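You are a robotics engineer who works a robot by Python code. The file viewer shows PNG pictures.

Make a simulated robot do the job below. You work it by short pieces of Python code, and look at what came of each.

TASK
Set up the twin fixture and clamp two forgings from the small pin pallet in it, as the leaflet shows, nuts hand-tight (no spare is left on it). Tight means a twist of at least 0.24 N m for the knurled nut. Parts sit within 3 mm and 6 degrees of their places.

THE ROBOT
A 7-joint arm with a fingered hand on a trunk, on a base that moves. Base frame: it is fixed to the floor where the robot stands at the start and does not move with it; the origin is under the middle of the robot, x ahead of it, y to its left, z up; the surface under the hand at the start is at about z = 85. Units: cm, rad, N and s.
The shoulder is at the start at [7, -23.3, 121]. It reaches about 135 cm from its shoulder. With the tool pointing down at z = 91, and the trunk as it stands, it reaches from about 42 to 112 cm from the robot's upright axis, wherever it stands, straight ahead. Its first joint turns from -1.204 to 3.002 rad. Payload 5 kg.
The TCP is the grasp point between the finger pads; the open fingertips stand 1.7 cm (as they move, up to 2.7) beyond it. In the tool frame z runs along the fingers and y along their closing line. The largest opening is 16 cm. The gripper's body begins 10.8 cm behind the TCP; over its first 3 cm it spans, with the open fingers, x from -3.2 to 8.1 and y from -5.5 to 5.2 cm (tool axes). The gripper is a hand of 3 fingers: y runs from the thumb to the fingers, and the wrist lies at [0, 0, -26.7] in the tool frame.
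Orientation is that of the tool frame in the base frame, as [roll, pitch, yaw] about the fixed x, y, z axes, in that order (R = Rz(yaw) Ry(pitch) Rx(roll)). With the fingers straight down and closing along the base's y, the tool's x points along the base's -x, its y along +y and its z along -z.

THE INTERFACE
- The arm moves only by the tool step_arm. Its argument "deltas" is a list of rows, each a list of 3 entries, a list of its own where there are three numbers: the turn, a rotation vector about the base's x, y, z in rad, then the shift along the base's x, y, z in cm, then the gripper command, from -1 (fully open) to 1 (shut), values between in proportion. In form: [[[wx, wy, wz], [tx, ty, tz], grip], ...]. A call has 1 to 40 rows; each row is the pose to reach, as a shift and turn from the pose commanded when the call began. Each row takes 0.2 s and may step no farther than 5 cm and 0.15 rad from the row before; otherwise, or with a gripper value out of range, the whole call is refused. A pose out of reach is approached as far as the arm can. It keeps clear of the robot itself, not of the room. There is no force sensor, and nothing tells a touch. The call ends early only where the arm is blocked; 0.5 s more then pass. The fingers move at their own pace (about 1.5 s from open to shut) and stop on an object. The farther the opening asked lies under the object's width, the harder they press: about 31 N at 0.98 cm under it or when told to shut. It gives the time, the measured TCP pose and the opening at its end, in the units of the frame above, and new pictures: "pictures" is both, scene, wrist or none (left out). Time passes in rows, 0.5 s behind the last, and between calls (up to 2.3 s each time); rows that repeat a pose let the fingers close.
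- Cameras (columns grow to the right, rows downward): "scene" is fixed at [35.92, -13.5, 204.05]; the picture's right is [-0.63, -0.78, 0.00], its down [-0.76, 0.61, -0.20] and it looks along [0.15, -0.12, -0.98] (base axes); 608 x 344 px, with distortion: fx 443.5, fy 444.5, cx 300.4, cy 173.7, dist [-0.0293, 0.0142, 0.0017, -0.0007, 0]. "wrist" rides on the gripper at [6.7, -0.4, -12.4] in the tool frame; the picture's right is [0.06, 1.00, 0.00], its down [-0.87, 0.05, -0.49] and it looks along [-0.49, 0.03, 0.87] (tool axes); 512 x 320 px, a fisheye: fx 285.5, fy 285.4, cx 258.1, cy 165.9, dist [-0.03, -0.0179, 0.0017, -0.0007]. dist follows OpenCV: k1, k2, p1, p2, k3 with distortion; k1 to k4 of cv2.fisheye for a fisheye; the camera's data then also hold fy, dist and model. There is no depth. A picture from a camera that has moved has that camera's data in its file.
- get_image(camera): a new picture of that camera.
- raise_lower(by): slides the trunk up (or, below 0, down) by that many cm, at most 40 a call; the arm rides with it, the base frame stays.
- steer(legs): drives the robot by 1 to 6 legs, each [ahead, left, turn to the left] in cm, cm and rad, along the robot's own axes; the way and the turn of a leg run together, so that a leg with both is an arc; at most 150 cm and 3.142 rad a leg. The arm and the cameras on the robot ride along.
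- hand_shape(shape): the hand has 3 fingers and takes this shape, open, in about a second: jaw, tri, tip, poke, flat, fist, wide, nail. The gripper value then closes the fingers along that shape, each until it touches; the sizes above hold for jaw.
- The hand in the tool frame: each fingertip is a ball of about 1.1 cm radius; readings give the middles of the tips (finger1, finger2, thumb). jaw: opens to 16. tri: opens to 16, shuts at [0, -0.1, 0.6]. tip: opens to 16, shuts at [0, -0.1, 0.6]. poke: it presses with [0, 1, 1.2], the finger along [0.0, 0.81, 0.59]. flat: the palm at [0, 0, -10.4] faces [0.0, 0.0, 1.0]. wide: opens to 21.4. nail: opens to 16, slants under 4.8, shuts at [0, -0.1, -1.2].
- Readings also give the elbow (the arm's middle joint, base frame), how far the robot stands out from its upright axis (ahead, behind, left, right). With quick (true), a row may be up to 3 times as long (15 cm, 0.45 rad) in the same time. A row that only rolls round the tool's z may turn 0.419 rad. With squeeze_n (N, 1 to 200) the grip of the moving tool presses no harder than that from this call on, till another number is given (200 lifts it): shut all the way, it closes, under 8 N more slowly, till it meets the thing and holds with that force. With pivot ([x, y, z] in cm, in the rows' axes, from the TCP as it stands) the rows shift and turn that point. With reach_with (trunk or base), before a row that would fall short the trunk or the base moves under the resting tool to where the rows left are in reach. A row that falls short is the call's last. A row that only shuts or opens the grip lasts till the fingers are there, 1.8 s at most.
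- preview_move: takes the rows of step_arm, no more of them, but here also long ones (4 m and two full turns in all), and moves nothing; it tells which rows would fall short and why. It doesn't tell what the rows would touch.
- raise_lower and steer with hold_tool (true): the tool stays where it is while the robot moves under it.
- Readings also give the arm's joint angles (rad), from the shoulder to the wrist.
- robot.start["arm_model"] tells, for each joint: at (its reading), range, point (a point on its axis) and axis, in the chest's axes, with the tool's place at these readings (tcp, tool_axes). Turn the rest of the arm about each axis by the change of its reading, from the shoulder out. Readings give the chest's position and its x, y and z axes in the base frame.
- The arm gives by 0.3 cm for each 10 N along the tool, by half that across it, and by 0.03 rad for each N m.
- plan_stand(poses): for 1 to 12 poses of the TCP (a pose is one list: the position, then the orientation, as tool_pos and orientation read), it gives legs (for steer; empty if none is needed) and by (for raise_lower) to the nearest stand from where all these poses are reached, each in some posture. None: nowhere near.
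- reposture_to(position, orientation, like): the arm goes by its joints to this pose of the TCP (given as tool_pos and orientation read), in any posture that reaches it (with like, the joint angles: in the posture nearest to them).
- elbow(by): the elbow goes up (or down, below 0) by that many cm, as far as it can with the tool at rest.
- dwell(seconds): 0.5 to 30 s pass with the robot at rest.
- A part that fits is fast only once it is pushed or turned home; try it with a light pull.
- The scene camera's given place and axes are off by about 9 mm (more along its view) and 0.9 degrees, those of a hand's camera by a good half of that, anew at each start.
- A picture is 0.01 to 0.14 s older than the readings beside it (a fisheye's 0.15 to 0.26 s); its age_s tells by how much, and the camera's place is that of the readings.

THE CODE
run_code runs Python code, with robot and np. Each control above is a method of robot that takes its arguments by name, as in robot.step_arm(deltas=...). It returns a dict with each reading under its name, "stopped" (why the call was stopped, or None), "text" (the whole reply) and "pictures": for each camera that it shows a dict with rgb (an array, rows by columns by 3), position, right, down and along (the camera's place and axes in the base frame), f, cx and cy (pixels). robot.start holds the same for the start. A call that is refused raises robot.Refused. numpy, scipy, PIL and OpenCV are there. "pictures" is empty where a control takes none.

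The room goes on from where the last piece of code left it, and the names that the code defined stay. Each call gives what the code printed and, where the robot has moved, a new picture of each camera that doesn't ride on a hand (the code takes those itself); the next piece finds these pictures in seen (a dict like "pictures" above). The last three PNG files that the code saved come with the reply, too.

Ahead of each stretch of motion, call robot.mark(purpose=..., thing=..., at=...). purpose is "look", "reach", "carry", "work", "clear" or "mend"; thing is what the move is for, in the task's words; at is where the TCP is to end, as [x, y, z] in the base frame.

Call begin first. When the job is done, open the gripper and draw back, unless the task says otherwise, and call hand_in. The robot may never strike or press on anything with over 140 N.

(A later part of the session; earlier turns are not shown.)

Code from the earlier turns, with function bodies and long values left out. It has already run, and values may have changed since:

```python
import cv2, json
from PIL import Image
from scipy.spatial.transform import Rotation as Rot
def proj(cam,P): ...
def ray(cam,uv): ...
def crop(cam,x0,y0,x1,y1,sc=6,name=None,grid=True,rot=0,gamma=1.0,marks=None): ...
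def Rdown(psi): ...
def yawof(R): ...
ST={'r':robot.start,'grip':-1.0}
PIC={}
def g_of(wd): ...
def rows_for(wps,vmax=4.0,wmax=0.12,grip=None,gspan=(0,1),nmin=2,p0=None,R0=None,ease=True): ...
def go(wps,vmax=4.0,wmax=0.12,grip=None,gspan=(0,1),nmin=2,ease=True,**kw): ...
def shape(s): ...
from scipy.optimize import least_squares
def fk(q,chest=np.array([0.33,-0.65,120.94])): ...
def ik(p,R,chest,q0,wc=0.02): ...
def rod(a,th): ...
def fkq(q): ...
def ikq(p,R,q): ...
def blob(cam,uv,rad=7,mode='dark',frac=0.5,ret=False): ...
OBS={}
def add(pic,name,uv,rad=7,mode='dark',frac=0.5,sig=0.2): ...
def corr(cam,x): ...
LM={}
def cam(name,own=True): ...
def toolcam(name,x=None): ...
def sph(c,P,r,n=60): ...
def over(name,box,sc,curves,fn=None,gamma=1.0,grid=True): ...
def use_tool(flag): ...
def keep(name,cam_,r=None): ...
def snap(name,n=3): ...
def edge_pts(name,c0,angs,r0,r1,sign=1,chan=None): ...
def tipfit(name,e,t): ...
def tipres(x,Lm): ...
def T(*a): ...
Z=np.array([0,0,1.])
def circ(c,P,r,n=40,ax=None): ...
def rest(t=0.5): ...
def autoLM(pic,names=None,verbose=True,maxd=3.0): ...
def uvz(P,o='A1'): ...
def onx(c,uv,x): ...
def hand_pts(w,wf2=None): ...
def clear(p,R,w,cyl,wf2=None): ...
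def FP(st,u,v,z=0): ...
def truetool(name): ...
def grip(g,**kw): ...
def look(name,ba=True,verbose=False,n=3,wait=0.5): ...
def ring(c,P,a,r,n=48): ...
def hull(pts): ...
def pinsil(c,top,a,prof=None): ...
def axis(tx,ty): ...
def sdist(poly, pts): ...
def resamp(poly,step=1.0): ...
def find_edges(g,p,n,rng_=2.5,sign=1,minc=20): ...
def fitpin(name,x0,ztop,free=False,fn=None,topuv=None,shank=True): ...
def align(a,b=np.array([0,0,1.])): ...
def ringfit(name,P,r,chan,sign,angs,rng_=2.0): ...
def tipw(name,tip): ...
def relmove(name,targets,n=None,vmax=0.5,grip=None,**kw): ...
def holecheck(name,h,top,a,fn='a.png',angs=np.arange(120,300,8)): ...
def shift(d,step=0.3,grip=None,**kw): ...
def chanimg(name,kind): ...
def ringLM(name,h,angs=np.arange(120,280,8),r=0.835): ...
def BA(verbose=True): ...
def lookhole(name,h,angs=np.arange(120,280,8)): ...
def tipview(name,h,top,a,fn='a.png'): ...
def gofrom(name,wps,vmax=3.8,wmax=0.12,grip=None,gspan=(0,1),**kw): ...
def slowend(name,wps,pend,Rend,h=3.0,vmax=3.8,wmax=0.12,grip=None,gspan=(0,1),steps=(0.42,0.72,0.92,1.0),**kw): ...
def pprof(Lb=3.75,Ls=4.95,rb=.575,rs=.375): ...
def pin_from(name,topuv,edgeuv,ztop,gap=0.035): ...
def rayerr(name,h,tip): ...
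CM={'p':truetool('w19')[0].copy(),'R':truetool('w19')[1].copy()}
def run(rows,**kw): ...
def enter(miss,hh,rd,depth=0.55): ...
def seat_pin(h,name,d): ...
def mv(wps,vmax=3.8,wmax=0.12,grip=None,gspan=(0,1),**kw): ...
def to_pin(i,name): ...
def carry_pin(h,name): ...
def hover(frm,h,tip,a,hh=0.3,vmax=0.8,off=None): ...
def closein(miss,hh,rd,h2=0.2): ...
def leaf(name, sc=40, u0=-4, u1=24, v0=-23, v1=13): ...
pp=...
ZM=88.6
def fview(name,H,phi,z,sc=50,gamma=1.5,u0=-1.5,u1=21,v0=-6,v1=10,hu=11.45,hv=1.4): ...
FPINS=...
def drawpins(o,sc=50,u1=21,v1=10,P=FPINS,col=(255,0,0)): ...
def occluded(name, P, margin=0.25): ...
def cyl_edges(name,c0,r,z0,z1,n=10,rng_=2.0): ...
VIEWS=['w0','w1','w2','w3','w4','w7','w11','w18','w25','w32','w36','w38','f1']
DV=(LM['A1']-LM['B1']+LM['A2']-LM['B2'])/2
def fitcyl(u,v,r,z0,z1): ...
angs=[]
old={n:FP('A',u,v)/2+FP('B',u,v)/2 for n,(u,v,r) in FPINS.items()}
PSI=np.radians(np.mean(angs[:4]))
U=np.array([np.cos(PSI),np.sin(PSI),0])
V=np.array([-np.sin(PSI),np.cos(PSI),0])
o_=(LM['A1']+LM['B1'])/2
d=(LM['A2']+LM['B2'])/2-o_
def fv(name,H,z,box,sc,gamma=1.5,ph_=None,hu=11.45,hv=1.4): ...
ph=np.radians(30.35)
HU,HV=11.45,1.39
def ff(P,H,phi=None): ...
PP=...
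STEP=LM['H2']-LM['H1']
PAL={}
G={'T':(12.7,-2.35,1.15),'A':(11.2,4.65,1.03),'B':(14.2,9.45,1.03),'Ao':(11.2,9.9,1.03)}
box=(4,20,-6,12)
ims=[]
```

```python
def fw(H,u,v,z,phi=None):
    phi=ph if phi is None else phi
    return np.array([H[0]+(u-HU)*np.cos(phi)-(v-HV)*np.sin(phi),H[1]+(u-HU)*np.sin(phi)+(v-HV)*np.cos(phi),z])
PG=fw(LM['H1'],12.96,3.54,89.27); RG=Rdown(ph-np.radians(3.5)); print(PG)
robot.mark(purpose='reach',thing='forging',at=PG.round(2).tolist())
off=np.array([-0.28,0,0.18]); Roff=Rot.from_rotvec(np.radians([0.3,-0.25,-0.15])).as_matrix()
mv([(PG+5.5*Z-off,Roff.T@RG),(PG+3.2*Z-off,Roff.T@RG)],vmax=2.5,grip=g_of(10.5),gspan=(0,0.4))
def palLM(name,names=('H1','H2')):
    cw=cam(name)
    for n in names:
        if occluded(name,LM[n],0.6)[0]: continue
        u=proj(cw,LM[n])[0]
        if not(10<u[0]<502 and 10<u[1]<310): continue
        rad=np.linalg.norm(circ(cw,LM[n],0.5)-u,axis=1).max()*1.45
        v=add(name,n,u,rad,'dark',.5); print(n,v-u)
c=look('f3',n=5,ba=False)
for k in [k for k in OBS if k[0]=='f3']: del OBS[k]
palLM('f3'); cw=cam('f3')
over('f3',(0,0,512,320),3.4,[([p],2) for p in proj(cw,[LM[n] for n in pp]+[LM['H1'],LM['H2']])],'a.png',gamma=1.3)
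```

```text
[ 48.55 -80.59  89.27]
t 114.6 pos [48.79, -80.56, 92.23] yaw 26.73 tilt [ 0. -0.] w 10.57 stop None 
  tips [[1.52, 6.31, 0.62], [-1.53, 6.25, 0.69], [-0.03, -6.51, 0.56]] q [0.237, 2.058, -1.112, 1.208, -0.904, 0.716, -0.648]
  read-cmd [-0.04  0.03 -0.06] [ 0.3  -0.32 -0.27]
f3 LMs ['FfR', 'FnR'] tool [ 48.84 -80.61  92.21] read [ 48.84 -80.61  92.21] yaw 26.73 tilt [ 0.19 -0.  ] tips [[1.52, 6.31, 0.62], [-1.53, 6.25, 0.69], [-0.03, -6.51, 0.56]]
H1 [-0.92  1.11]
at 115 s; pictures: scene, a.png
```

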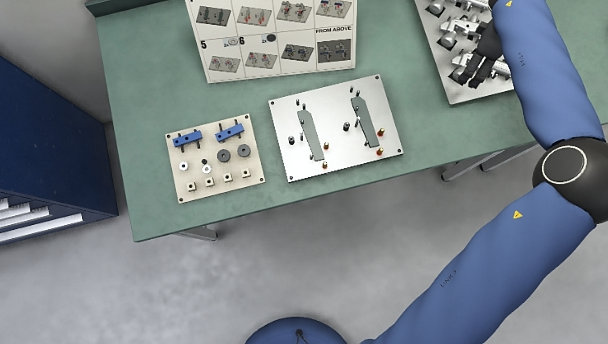

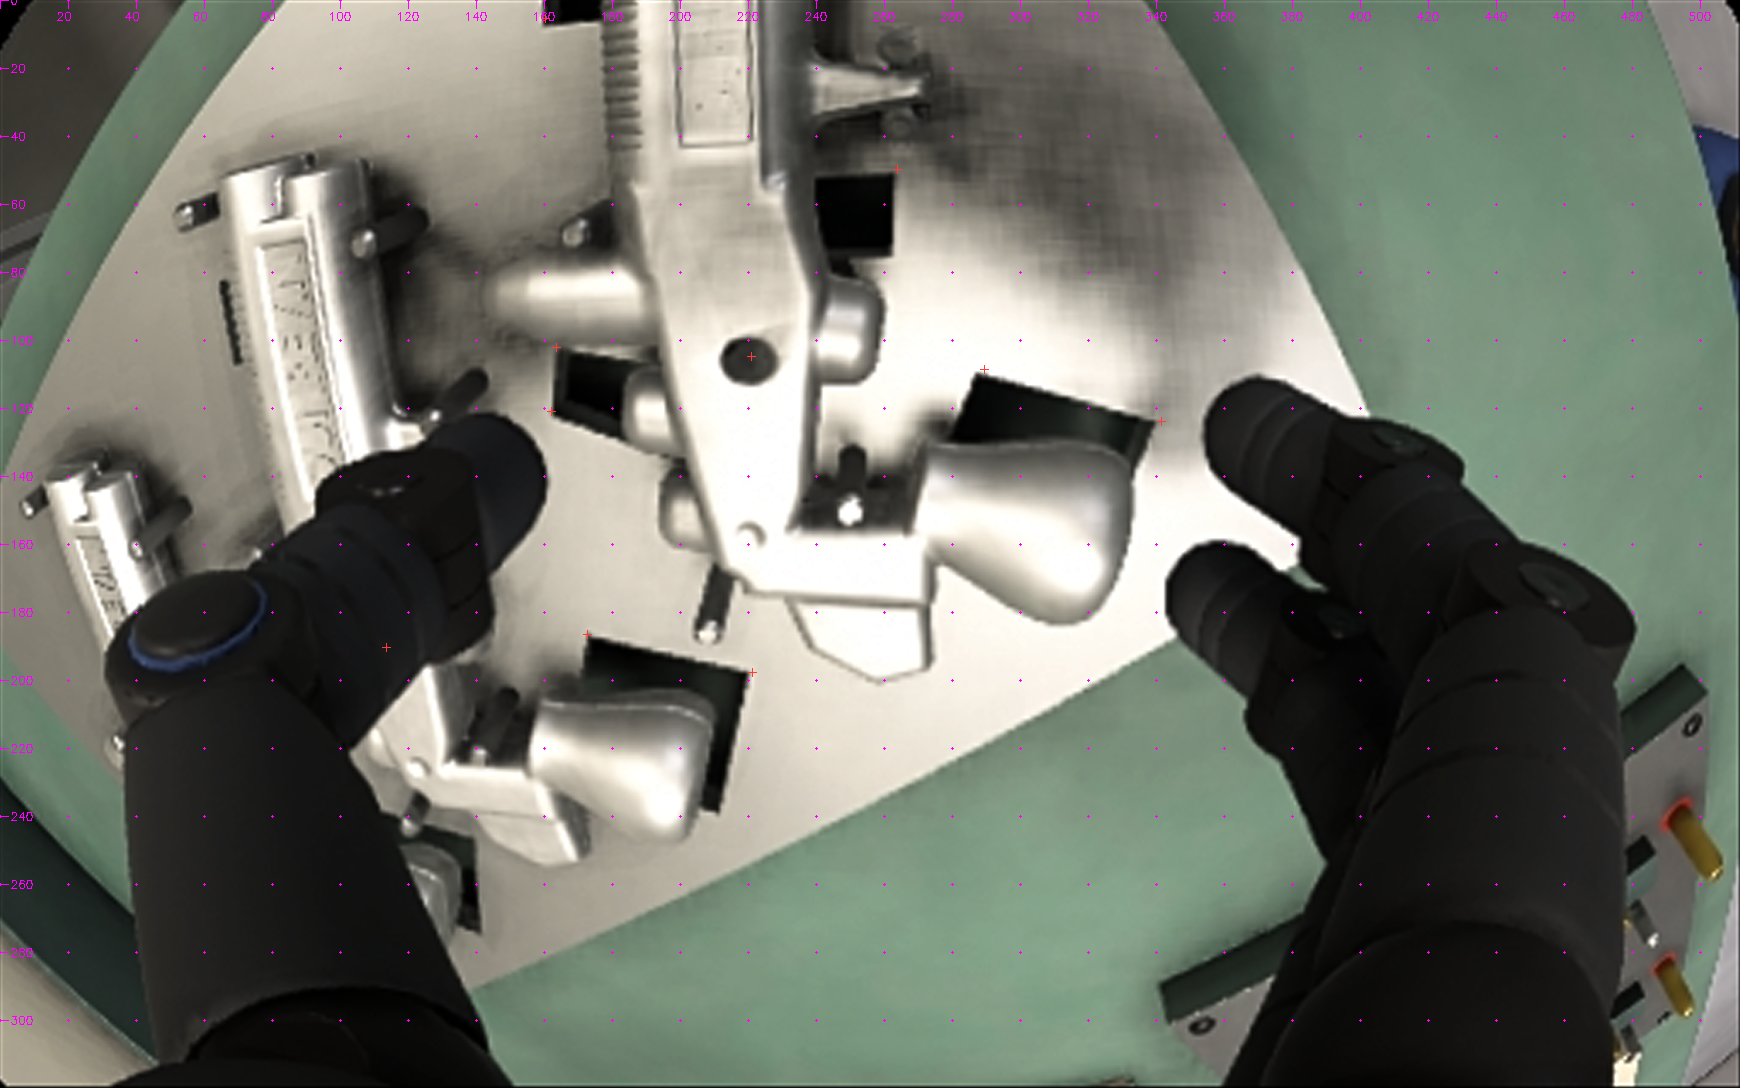

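```python
def corner(name,uv,w=3):
    g=PIC[name]['rgb'].astype(np.float32).mean(2); p=np.array([[uv]],np.float32)
    cv2.cornerSubPix(g,p,(w,w),(-1,-1),(cv2.TERM_CRITERIA_EPS+cv2.TERM_CRITERIA_MAX_ITER,30,0.01)); return p[0,0].astype(float)
for n,uv in dict(pk1=(287.3,109.5),pk2=(339.5,124),pk3=(172.6,187),pk4=(220,198.2),pk5=(163.5,103),pk6=(162.3,121.7),pk8=(263,51)).items(): add('f3',n,uv,mode=None,sig=.5)
for k in list(OBS):
    if k[1].startswith('pk'):
        v=corner(k[0],OBS[k][0])
        if np.linalg.norm(v-OBS[k][0])<1.3: OBS[k]=(v,0.35)
autoLM('f3',['FfR','FnR']); BA(False)
p,R=truetool('f3'); print(p,'act-cmd',p-CM['p'],np.degrees(Rot.from_matrix(R@CM['R'].T).as_rotvec()),LM['H1'],LM['H2'],[LM[n][2].round(2) for n in pp])
crop(PIC['f3'],170,0,290,110,11,'a.png',gamma=1.5); crop(PIC['f3'],180,95,340,210,10,'b.png',gamma=2.5)
```

```text
FfR [354.31 301.68] off [-0.87 -0.02] size 1.14 ok
FnR [498.55 213.73] off [-0.84 -0.45] size 1.17 ok
cost 58.1 n 604 w [ 0.16  0.45 -0.56] [-0.07 -0.15  0.04] sd [0.05 0.04 0.07] [0.07 0.06 0.05] s [-0.89  0.58  0.5 ] [-0.68 -0.81 -0.3 ]
[ 48.77 -80.59  92.28] act-cmd [-0.06  0.   -0.01] [ 0.34 -0.42 -0.29] [ 48.37 -83.21  89.67] [ 58.08 -87.57  89.65] [np.float64(87.41), np.float64(87.47), np.float64(87.51), np.float64(87.43), np.float64(87.55), np.float64(87.46), np.float64(87.44), np.float64(87.42)]
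at 115 s; pictures: a.png, b.png
```

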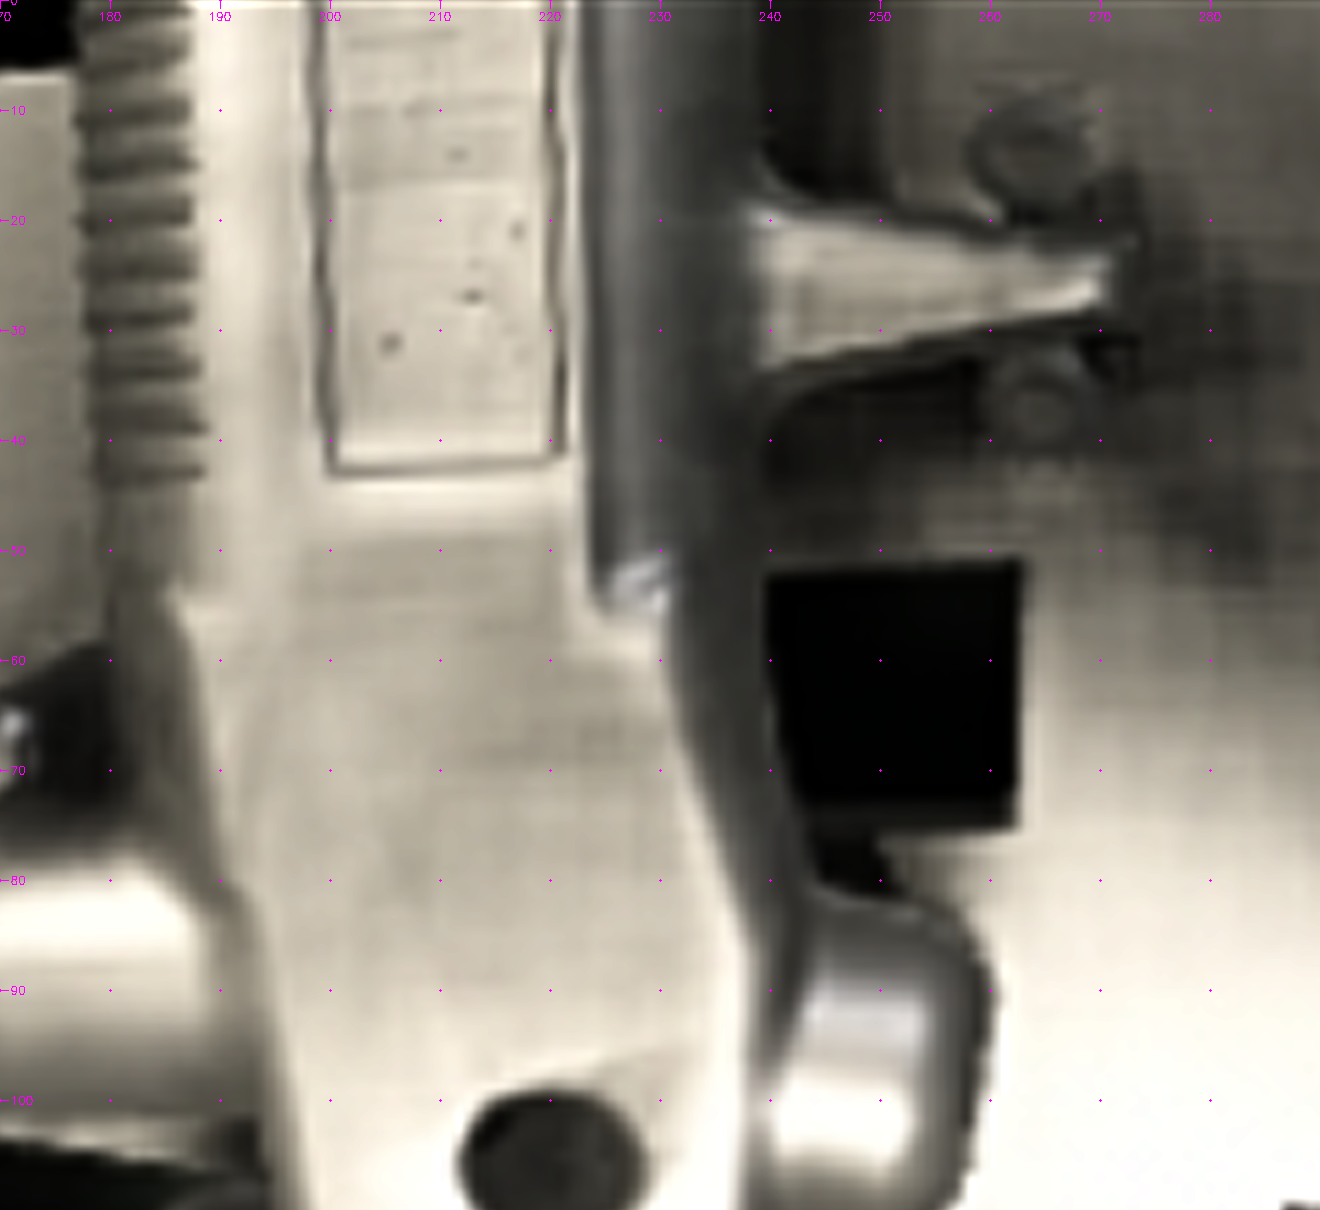

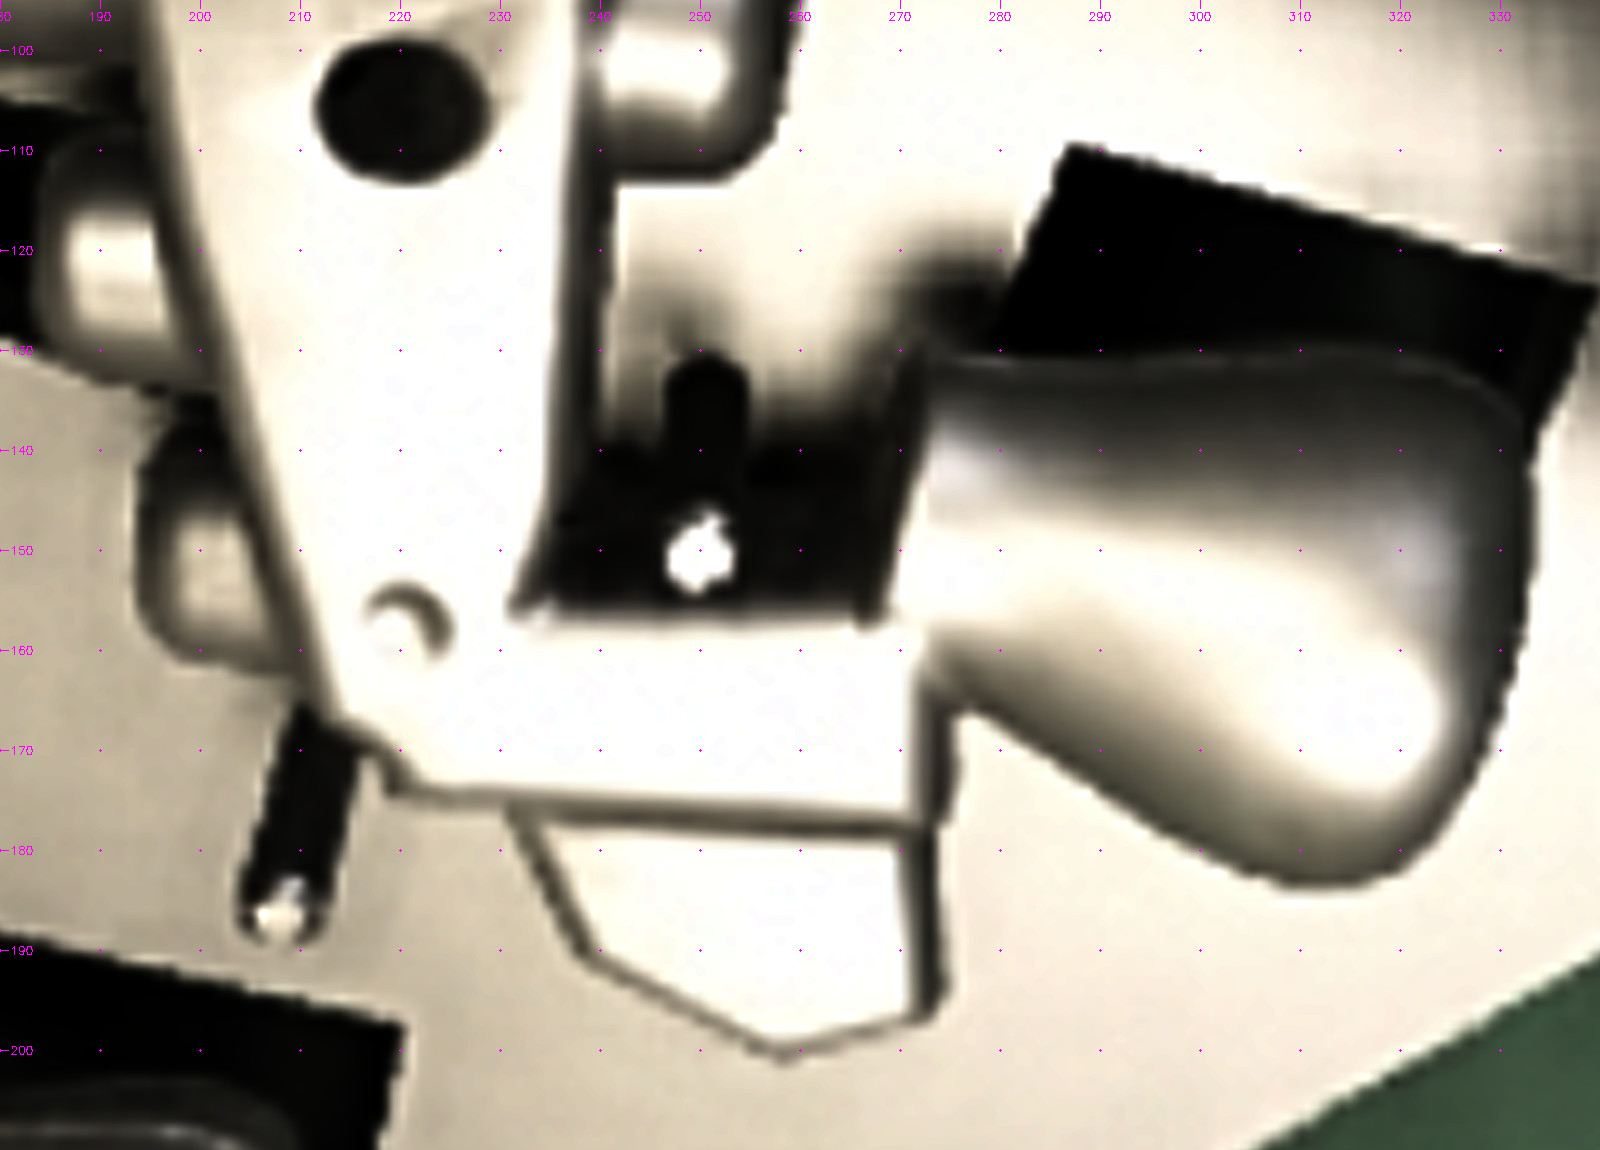

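```python
ZPAL=87.46; ZTOP=89.67; ZM=88.57
PG=fw(LM['H1'],12.96,3.54,89.22); off=np.array([-0.1,0,0.03]); Roff=Rot.from_rotvec(np.radians([0.34,-0.4,-0.25])).as_matrix()
t=PG-off; d=t-CM['p']; w_=Rot.from_matrix(Roff.T@RG@CM['R'].T).as_rotvec().tolist()
run([[w_,[d[0],d[1],d[2]*k],ST['grip']] for k in (0.15,0.4,0.65,0.85,1.0)])
def lookpal(name,ba=True):
    c=look(name,n=5,ba=False)
    for k in [k for k in OBS if k[0]==name]: del OBS[k]
    return c
c=lookpal('f4'); palLM('f4'); cw=cam('f4')
def pockets(name,names):
    cw=cam(name)
    for n in names:
        u=proj(cw,LM[n])[0]
        if occluded(name,LM[n],0.3)[0] or not(8<u[0]<504 and 8<u[1]<312): continue
        v=corner(name,corner(name,u,4),3); print(n,v-u,end='; ')
        if np.linalg.norm(v-u)<3: OBS[(name,n)]=(v,0.4)
pockets('f4',['pk1','pk3','pk4','pk8']); BA(False)
p,R=truetool('f4'); print('tool in forging frame',ff(p,LM['H1']),p[2],'yaw',np.degrees(yawof(R)-ph),'act-cmd',p-CM['p'])
for t in c['tips']: q=p+R@t; print(ff(q,LM['H1']),q[2].round(2))
crop(c,0,0,512,320,3.4,'a.png',gamma=1.2)
```

```text
t 116.3 pos [48.63, -80.58, 89.22] yaw 26.73 tilt [0. 0.] w 10.47 stop None 
  tips [[1.52, 6.31, 0.62], [-1.5, 6.31, 0.64], [-0.03, -6.51, 0.56]] q [0.253, 2.023, -1.136, 1.203, -0.88, 0.691, -0.635]
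  read-cmd [-0.06  0.01  0.03] [ 0.5  -0.51 -0.37]
f4 LMs [] tool [ 48.62 -80.58  89.2 ] read [ 48.62 -80.58  89.2 ] yaw 26.68 tilt [0.01 0.24] tips [[1.52, 6.31, 0.62], [-1.5, 6.31, 0.64], [-0.03, -6.51, 0.56]]
H1 [1.55 1.1 ]
pk1 [0.86 0.72]; pk3 [1.09 0.32]; pk4 [1.15 0.36]; pk8 [1.3  1.75]; cost 59.5 n 620 w [ 0.16  0.45 -0.57] [-0.07 -0.14  0.04] sd [0.05 0.04 0.07] [0.07 0.06 0.05] s [-0.84  0.56  0.51] [-0.69 -0.84 -0.3 ]
tool in forging frame [12.91  3.47] 89.23178368119831 yaw -3.6700902232368646 act-cmd [-0.1  -0.06  0.04]
[11.8   9.87] 88.63
[14.81  9.67] 88.61
[12.53 -3.03] 88.65
at 117 s; pictures: scene, a.png
```

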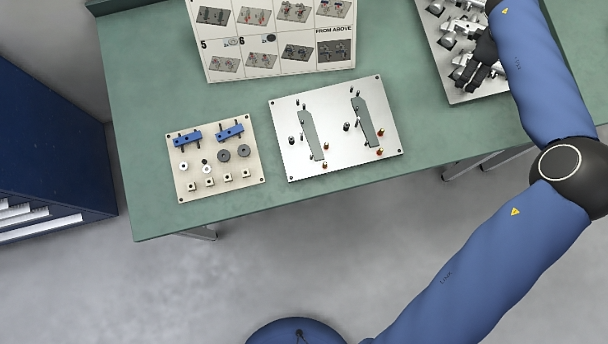

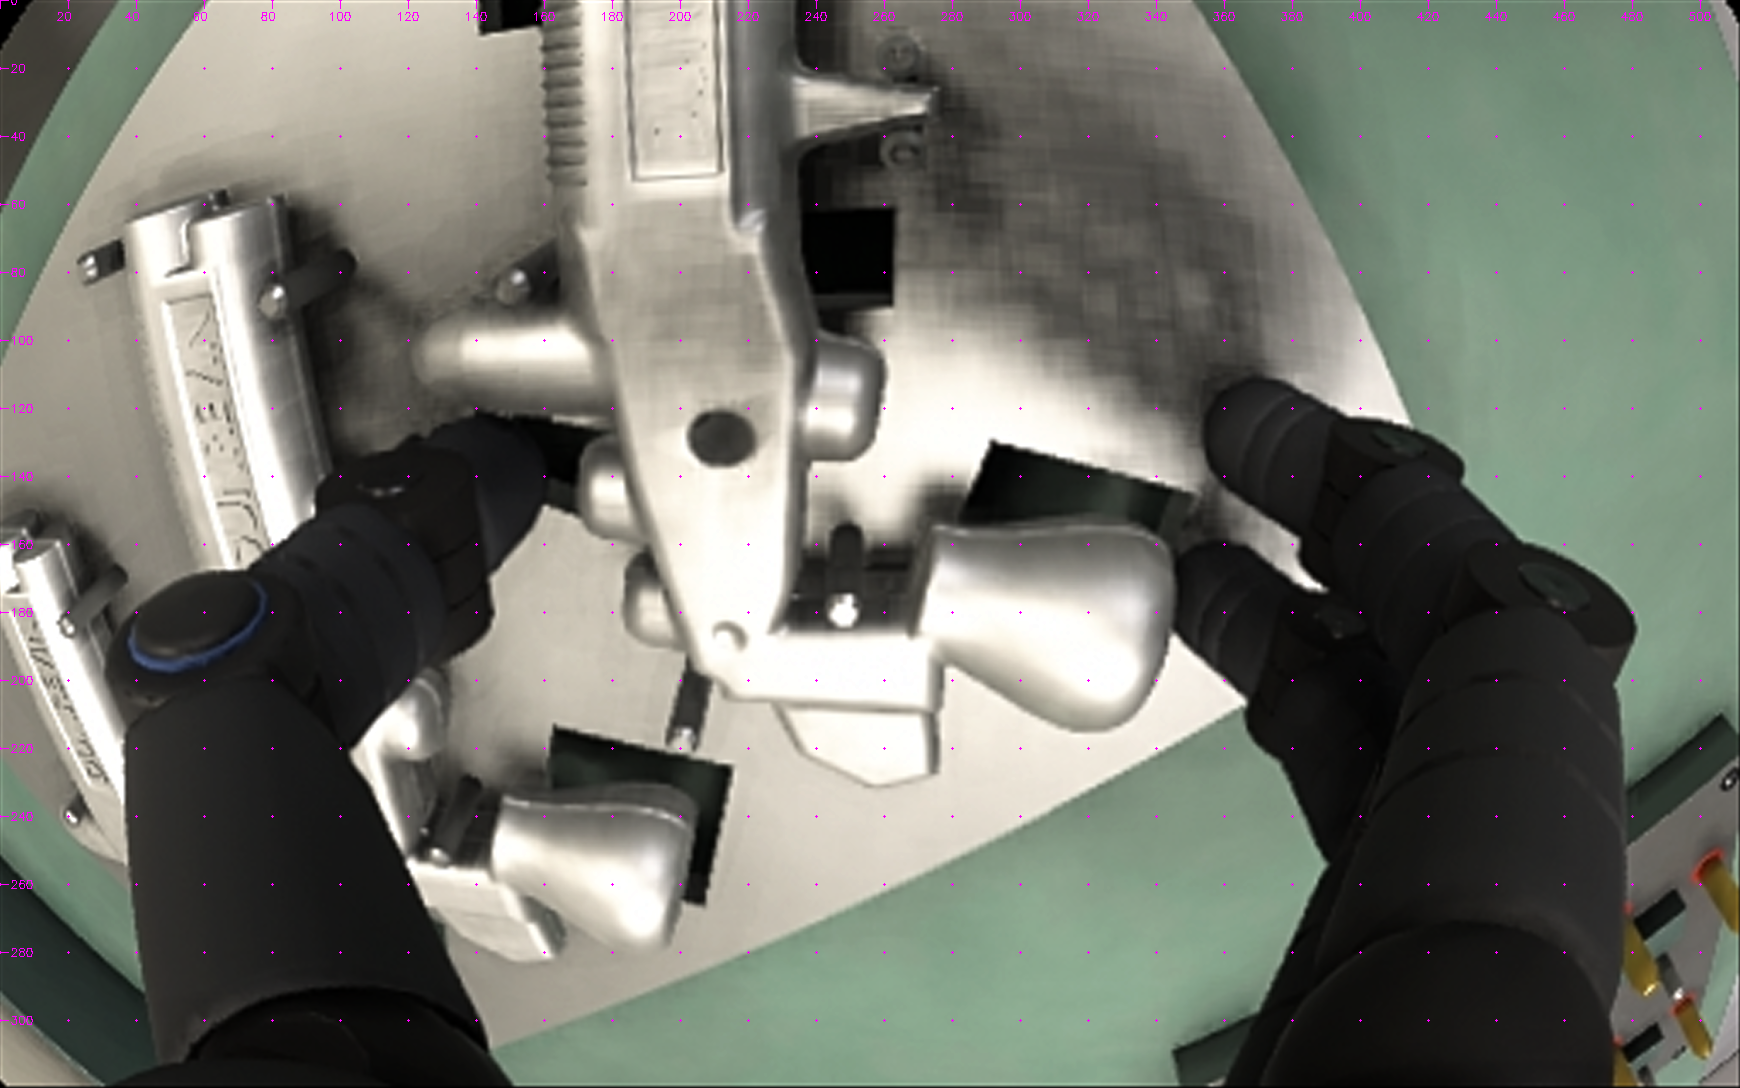

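```python
grip(1.0,squeeze_n=28)
c=lookpal('f5'); pockets('f5',['pk3','pk4','pk8']); BA(False)
p,R=truetool('f5'); print('tool in forging frame',ff(p,LM['H1']),p[2],'yaw',np.degrees(yawof(R)-ph),'act-cmd',p-CM['p'])
for t in c['tips']: q=p+R@t; print(ff(q,LM['H1']),q[2].round(2))
crop(c,0,0,512,320,3.4,'a.png',gamma=1.2)
```

```text
t 118.1 pos [48.58, -80.56, 89.18] yaw 26.73 tilt [-0.  0.] w 9.21 stop None 
  tips [[1.48, 5.3, 0.59], [-1.48, 5.95, 0.54], [0.04, -6.05, 0.57]] q [0.25, 2.021, -1.134, 1.201, -0.881, 0.695, -0.639]
  read-cmd [-0.11  0.03 -0.01] [ 0.55 -0.36 -0.37]
f5 LMs [] tool [ 48.49 -80.56  89.2 ] read [ 48.49 -80.56  89.2 ] yaw 26.56 tilt [-0.22  0.18] tips [[1.55, 5.24, 0.65], [-1.48, 5.95, 0.54], [0.04, -6.05, 0.57]]
pk3 [ 0.43 -0.89]; pk4 [ 0.31 -1.05]; pk8 [ 0.85 -0.39]; cost 60.3 n 632 w [ 0.16  0.45 -0.57] [-0.07 -0.14  0.04] sd [0.05 0.04 0.07] [0.07 0.06 0.05] s [-0.82  0.55  0.51] [-0.69 -0.85 -0.3 ]
tool in forging frame [12.89  3.57] 89.24278921113397 yaw -3.7568135672561462 act-cmd [-0.17  0.02  0.05]
[11.69  8.9 ] 88.62
[14.76  9.41] 88.73
[12.45 -2.46] 88.65
at 119 s; pictures: scene, a.png
```

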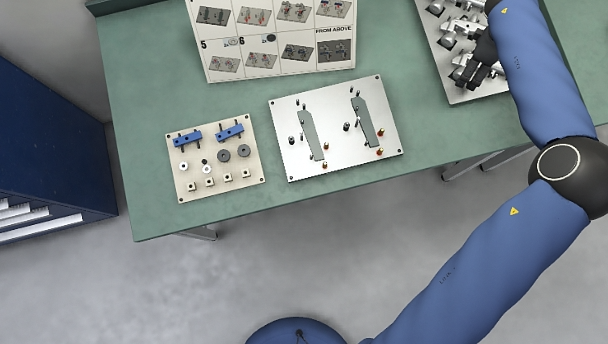

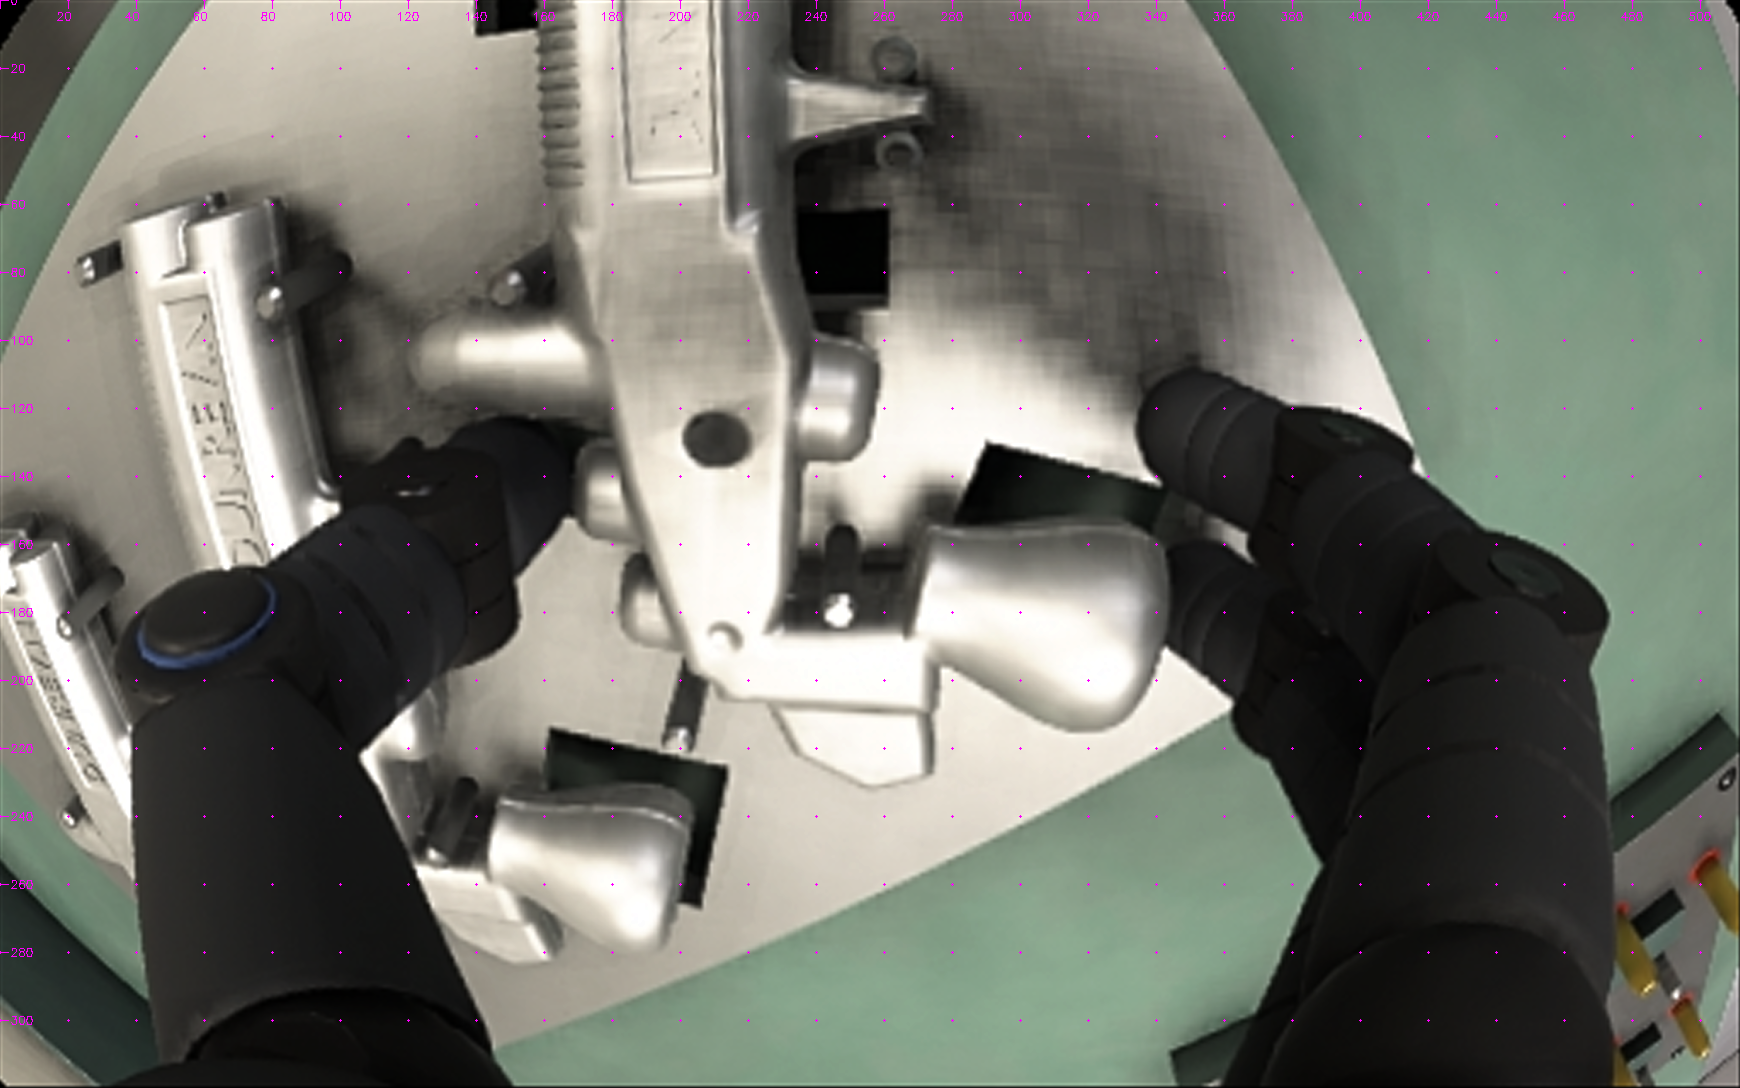

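```python
import inspect
r=ST['r']
print(r['text'])
c=snap('f6')
Image.fromarray(cv2.resize(c['rgb'],None,fx=2.5,fy=2.5,interpolation=cv2.INTER_CUBIC)).save('a.png')
Image.fromarray(cv2.resize(PIC['f3']['rgb'],None,fx=2.5,fy=2.5,interpolation=cv2.INTER_CUBIC)).save('b.png')
print(list(PIC.keys()))
o=fv('f3',LM['H1'],89.67,(-2,22,-8,13),45)
Image.fromarray(o).save('c.png')
```

```text
clock: 118.7
tool_pos: [48.49, -80.56, 89.2]
orientation: [3.137, -0.002, -2.678]
gripper_width: 9.17
shape: jaw
fingertips: [[1.55, 5.24, 0.65], [-1.48, 5.95, 0.54], [0.04, -6.05, 0.57]]
joint angles: [0.244, 2.021, -1.131, 1.197, -0.883, 0.698, -0.639]
elbow: [20.6, -48.43, 142.22]
trunk travel left (down, up): [-60.1, 33.9]
robot x, y, heading: [-1.96, 23.54, 0.254]
stands out: [31.7, 28.0, 28.0, 123.2]
chest position: [-1.56, 22.69, 121.0]
chest axes: [[0.9667, 0.2559, -0.0009], [-0.2558, 0.9667, 0.007], [0.0026, -0.0065, 1.0]]
['w0', 's0', 'w1', 's1', 'w2', 's2', 'w3', 's3', 'w4', 'w4b', 'w5', 'w6', 'w7', 'w8', 'w9', 'w10', 'w11', 'w12', 'w13', 's4', 'w14', 'w15', 'w16', 'w17', 'w18', 'w19', 'w20', 'w21', 'w22', 'w23', 'w24', 'w25', 'w26', 'w27', 'w28', 'w29', 'w30', 'w31', 'w32', 'w33', 'w34', 'w35', 'w36', 'w37', 'w38', 's5', 'f1', 'f2', 'f3', 'f4', 'f5', 'f6']
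at 119 s; pictures: a.png, b.png, c.png
```

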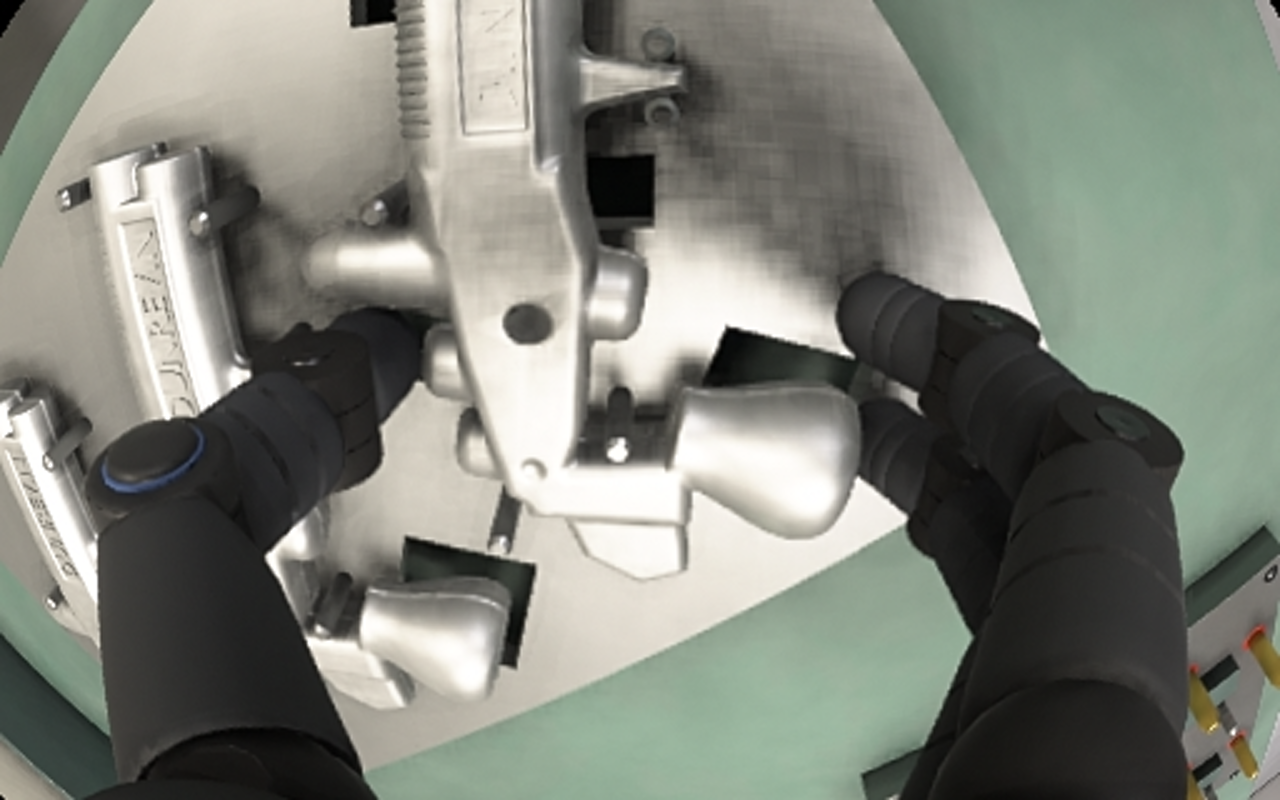

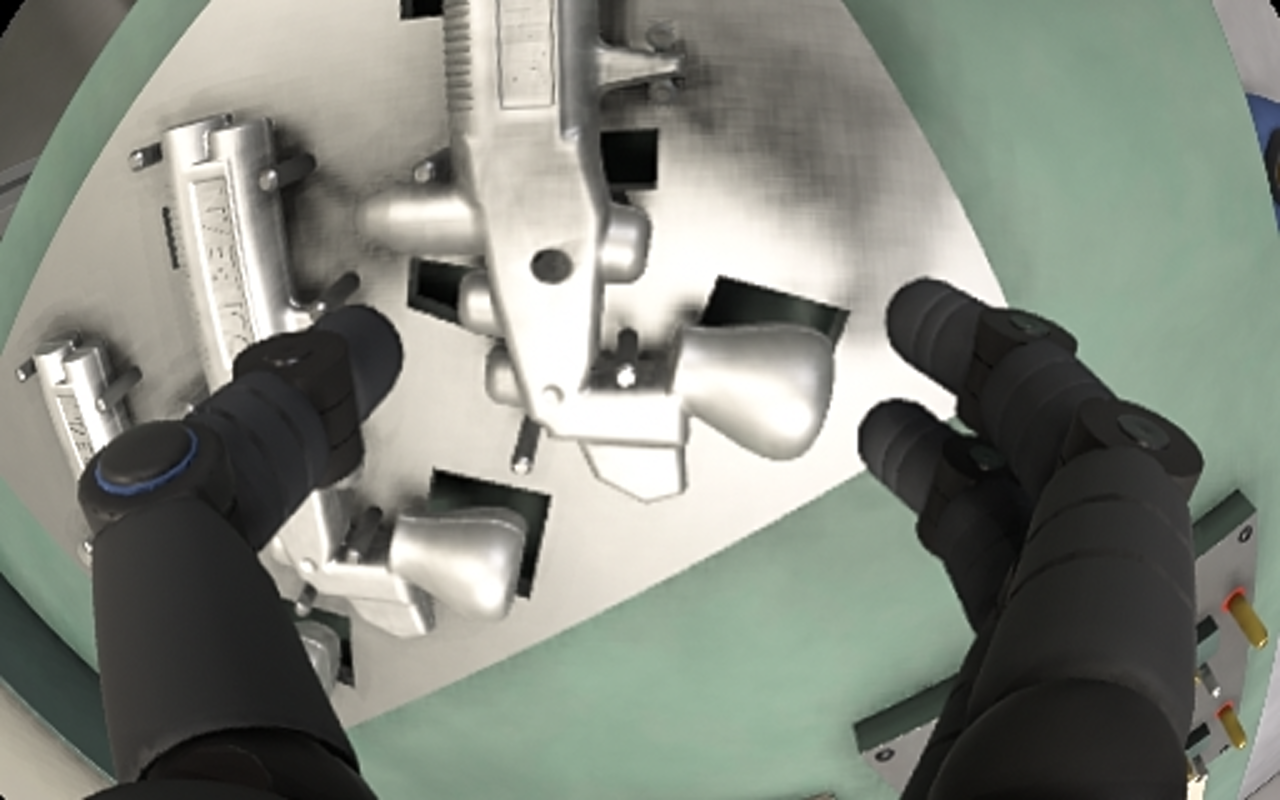

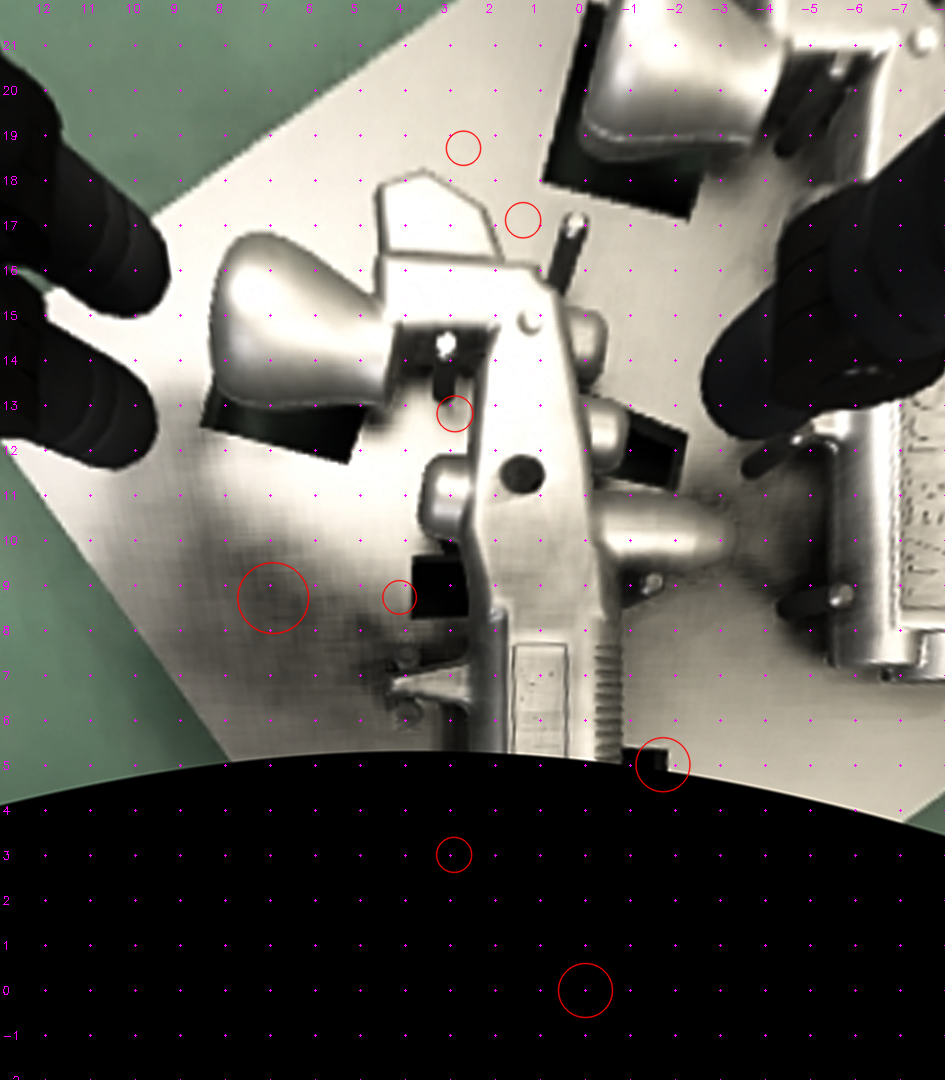

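```python
ims=[]
for n in ['f1','f2','f3','f4']:
    o=fview(n,LM['H1'],ph,88.57,60,1.5,10,19.5,2,11.5,11.45,1.39); cv2.putText(o,n,(250,30),0,0.8,(255,255,0),2); ims.append(o)
    cp=cam(n)['position']; print(n,ff(cp,LM['H1']),cp[2])
Image.fromarray(np.vstack([np.hstack(ims[:2]),np.hstack(ims[2:])])).save('a.png')
ims=[]
for n in ['f1','f2','f3','f4']:
    o=fview(n,LM['H2'],ph,88.57,60,1.5,10,19.5,2,11.5,11.45,1.39); cv2.putText(o,n,(250,30),0,0.8,(255,255,0),2); ims.append(o)
    cp=cam(n)['position']; print(n,ff(cp,LM['H2']),cp[2])
Image.fromarray(np.vstack([np.hstack(ims[:2]),np.hstack(ims[2:])])).save('b.png')
print(PAL); print(CM)
```

```text
f1 [ 8.49 10.94] 116.28030446136059
f2 [-1.89 -0.84] 113.87193445744163
f3 [6.46 3.64] 105.47045504070344
f4 [6.28 3.61] 102.44258677473793
f1 [ 2.33 19.62] 116.28030446136059
f2 [-8.04  7.84] 113.87193445744163
f3 [ 0.31 12.32] 105.47045504070344
f4 [ 0.12 12.29] 102.44258677473793
{'lug1-1': (np.float64(-0.059610795192163835), np.float64(12.586431145445305), 0.3), 'lug10': (np.float64(6.1306204900649375), np.float64(3.9150055293959154), 0.3), 'lug11': (np.float64(12.320851775322039), np.float64(-4.756420086653472), 0.3), 'lug2-1': (np.float64(1.2553285095477964), np.float64(12.641751220665828), 0.3), 'lug20': (np.float64(7.445559794804898), np.float64(3.9703256046164404), 0.3), 'lug21': (np.float64(13.635791080061999), np.float64(-4.701100011432948), 0.3), 'fin-1': (np.float64(2.780482795355919), np.float64(7.270664741886108), 0.3), 'fin0': (np.float64(8.97071408061302), np.float64(-1.4007608741632798), 0.3), 'fin1': (np.float64(15.16094536587012), np.float64(-10.072186490212667), 0.3), 'notch-1': (np.float64(8.001683781453242), np.float64(11.775370538260173), 0.3), 'notch0': (np.float64(14.191915066710342), np.float64(3.1039449222107836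), 0.3), 'notch1': (np.float64(20.382146351967442), np.float64(-5.567480693838604), 0.3), 'head-1': (np.float64(10.676111143990537), np.float64(8.935407443386776), 0.3), 'head0': (np.float64(16.866342429247638), np.float64(0.2639818273373884), 0.3), 'head1': (np.float64(23.05657371450474), np.float64(-8.407443788712), 0.3), 'nl-1': (np.float64(-3.6437786670013725), np.float64(11.729325388870937), 0.3), 'nl0': (np.float64(2.546452618255728), np.float64(3.057899772821547), 0.3), 'nl1': (np.float64(8.736683903512828), np.float64(-5.6135258432278405), 0.3), 'nr-1': (np.float64(-4.950233705185301), np.float64(7.256615415671852), 0.3), 'nr0': (np.float64(1.2399975800717993), np.float64(-1.414810200377535), 0.3), 'nr1': (np.float64(7.430228865328901), np.float64(-10.086235816426923), 0.3)}
{'p': array([ 48.69, -80.59,  89.19]), 'R': array([[-0.89, -0.46, -0.01],
       [-0.46,  0.89, -0.01],
       [ 0.01, -0.  , -1.  ]])}
at 119 s; pictures: a.png, b.png
```

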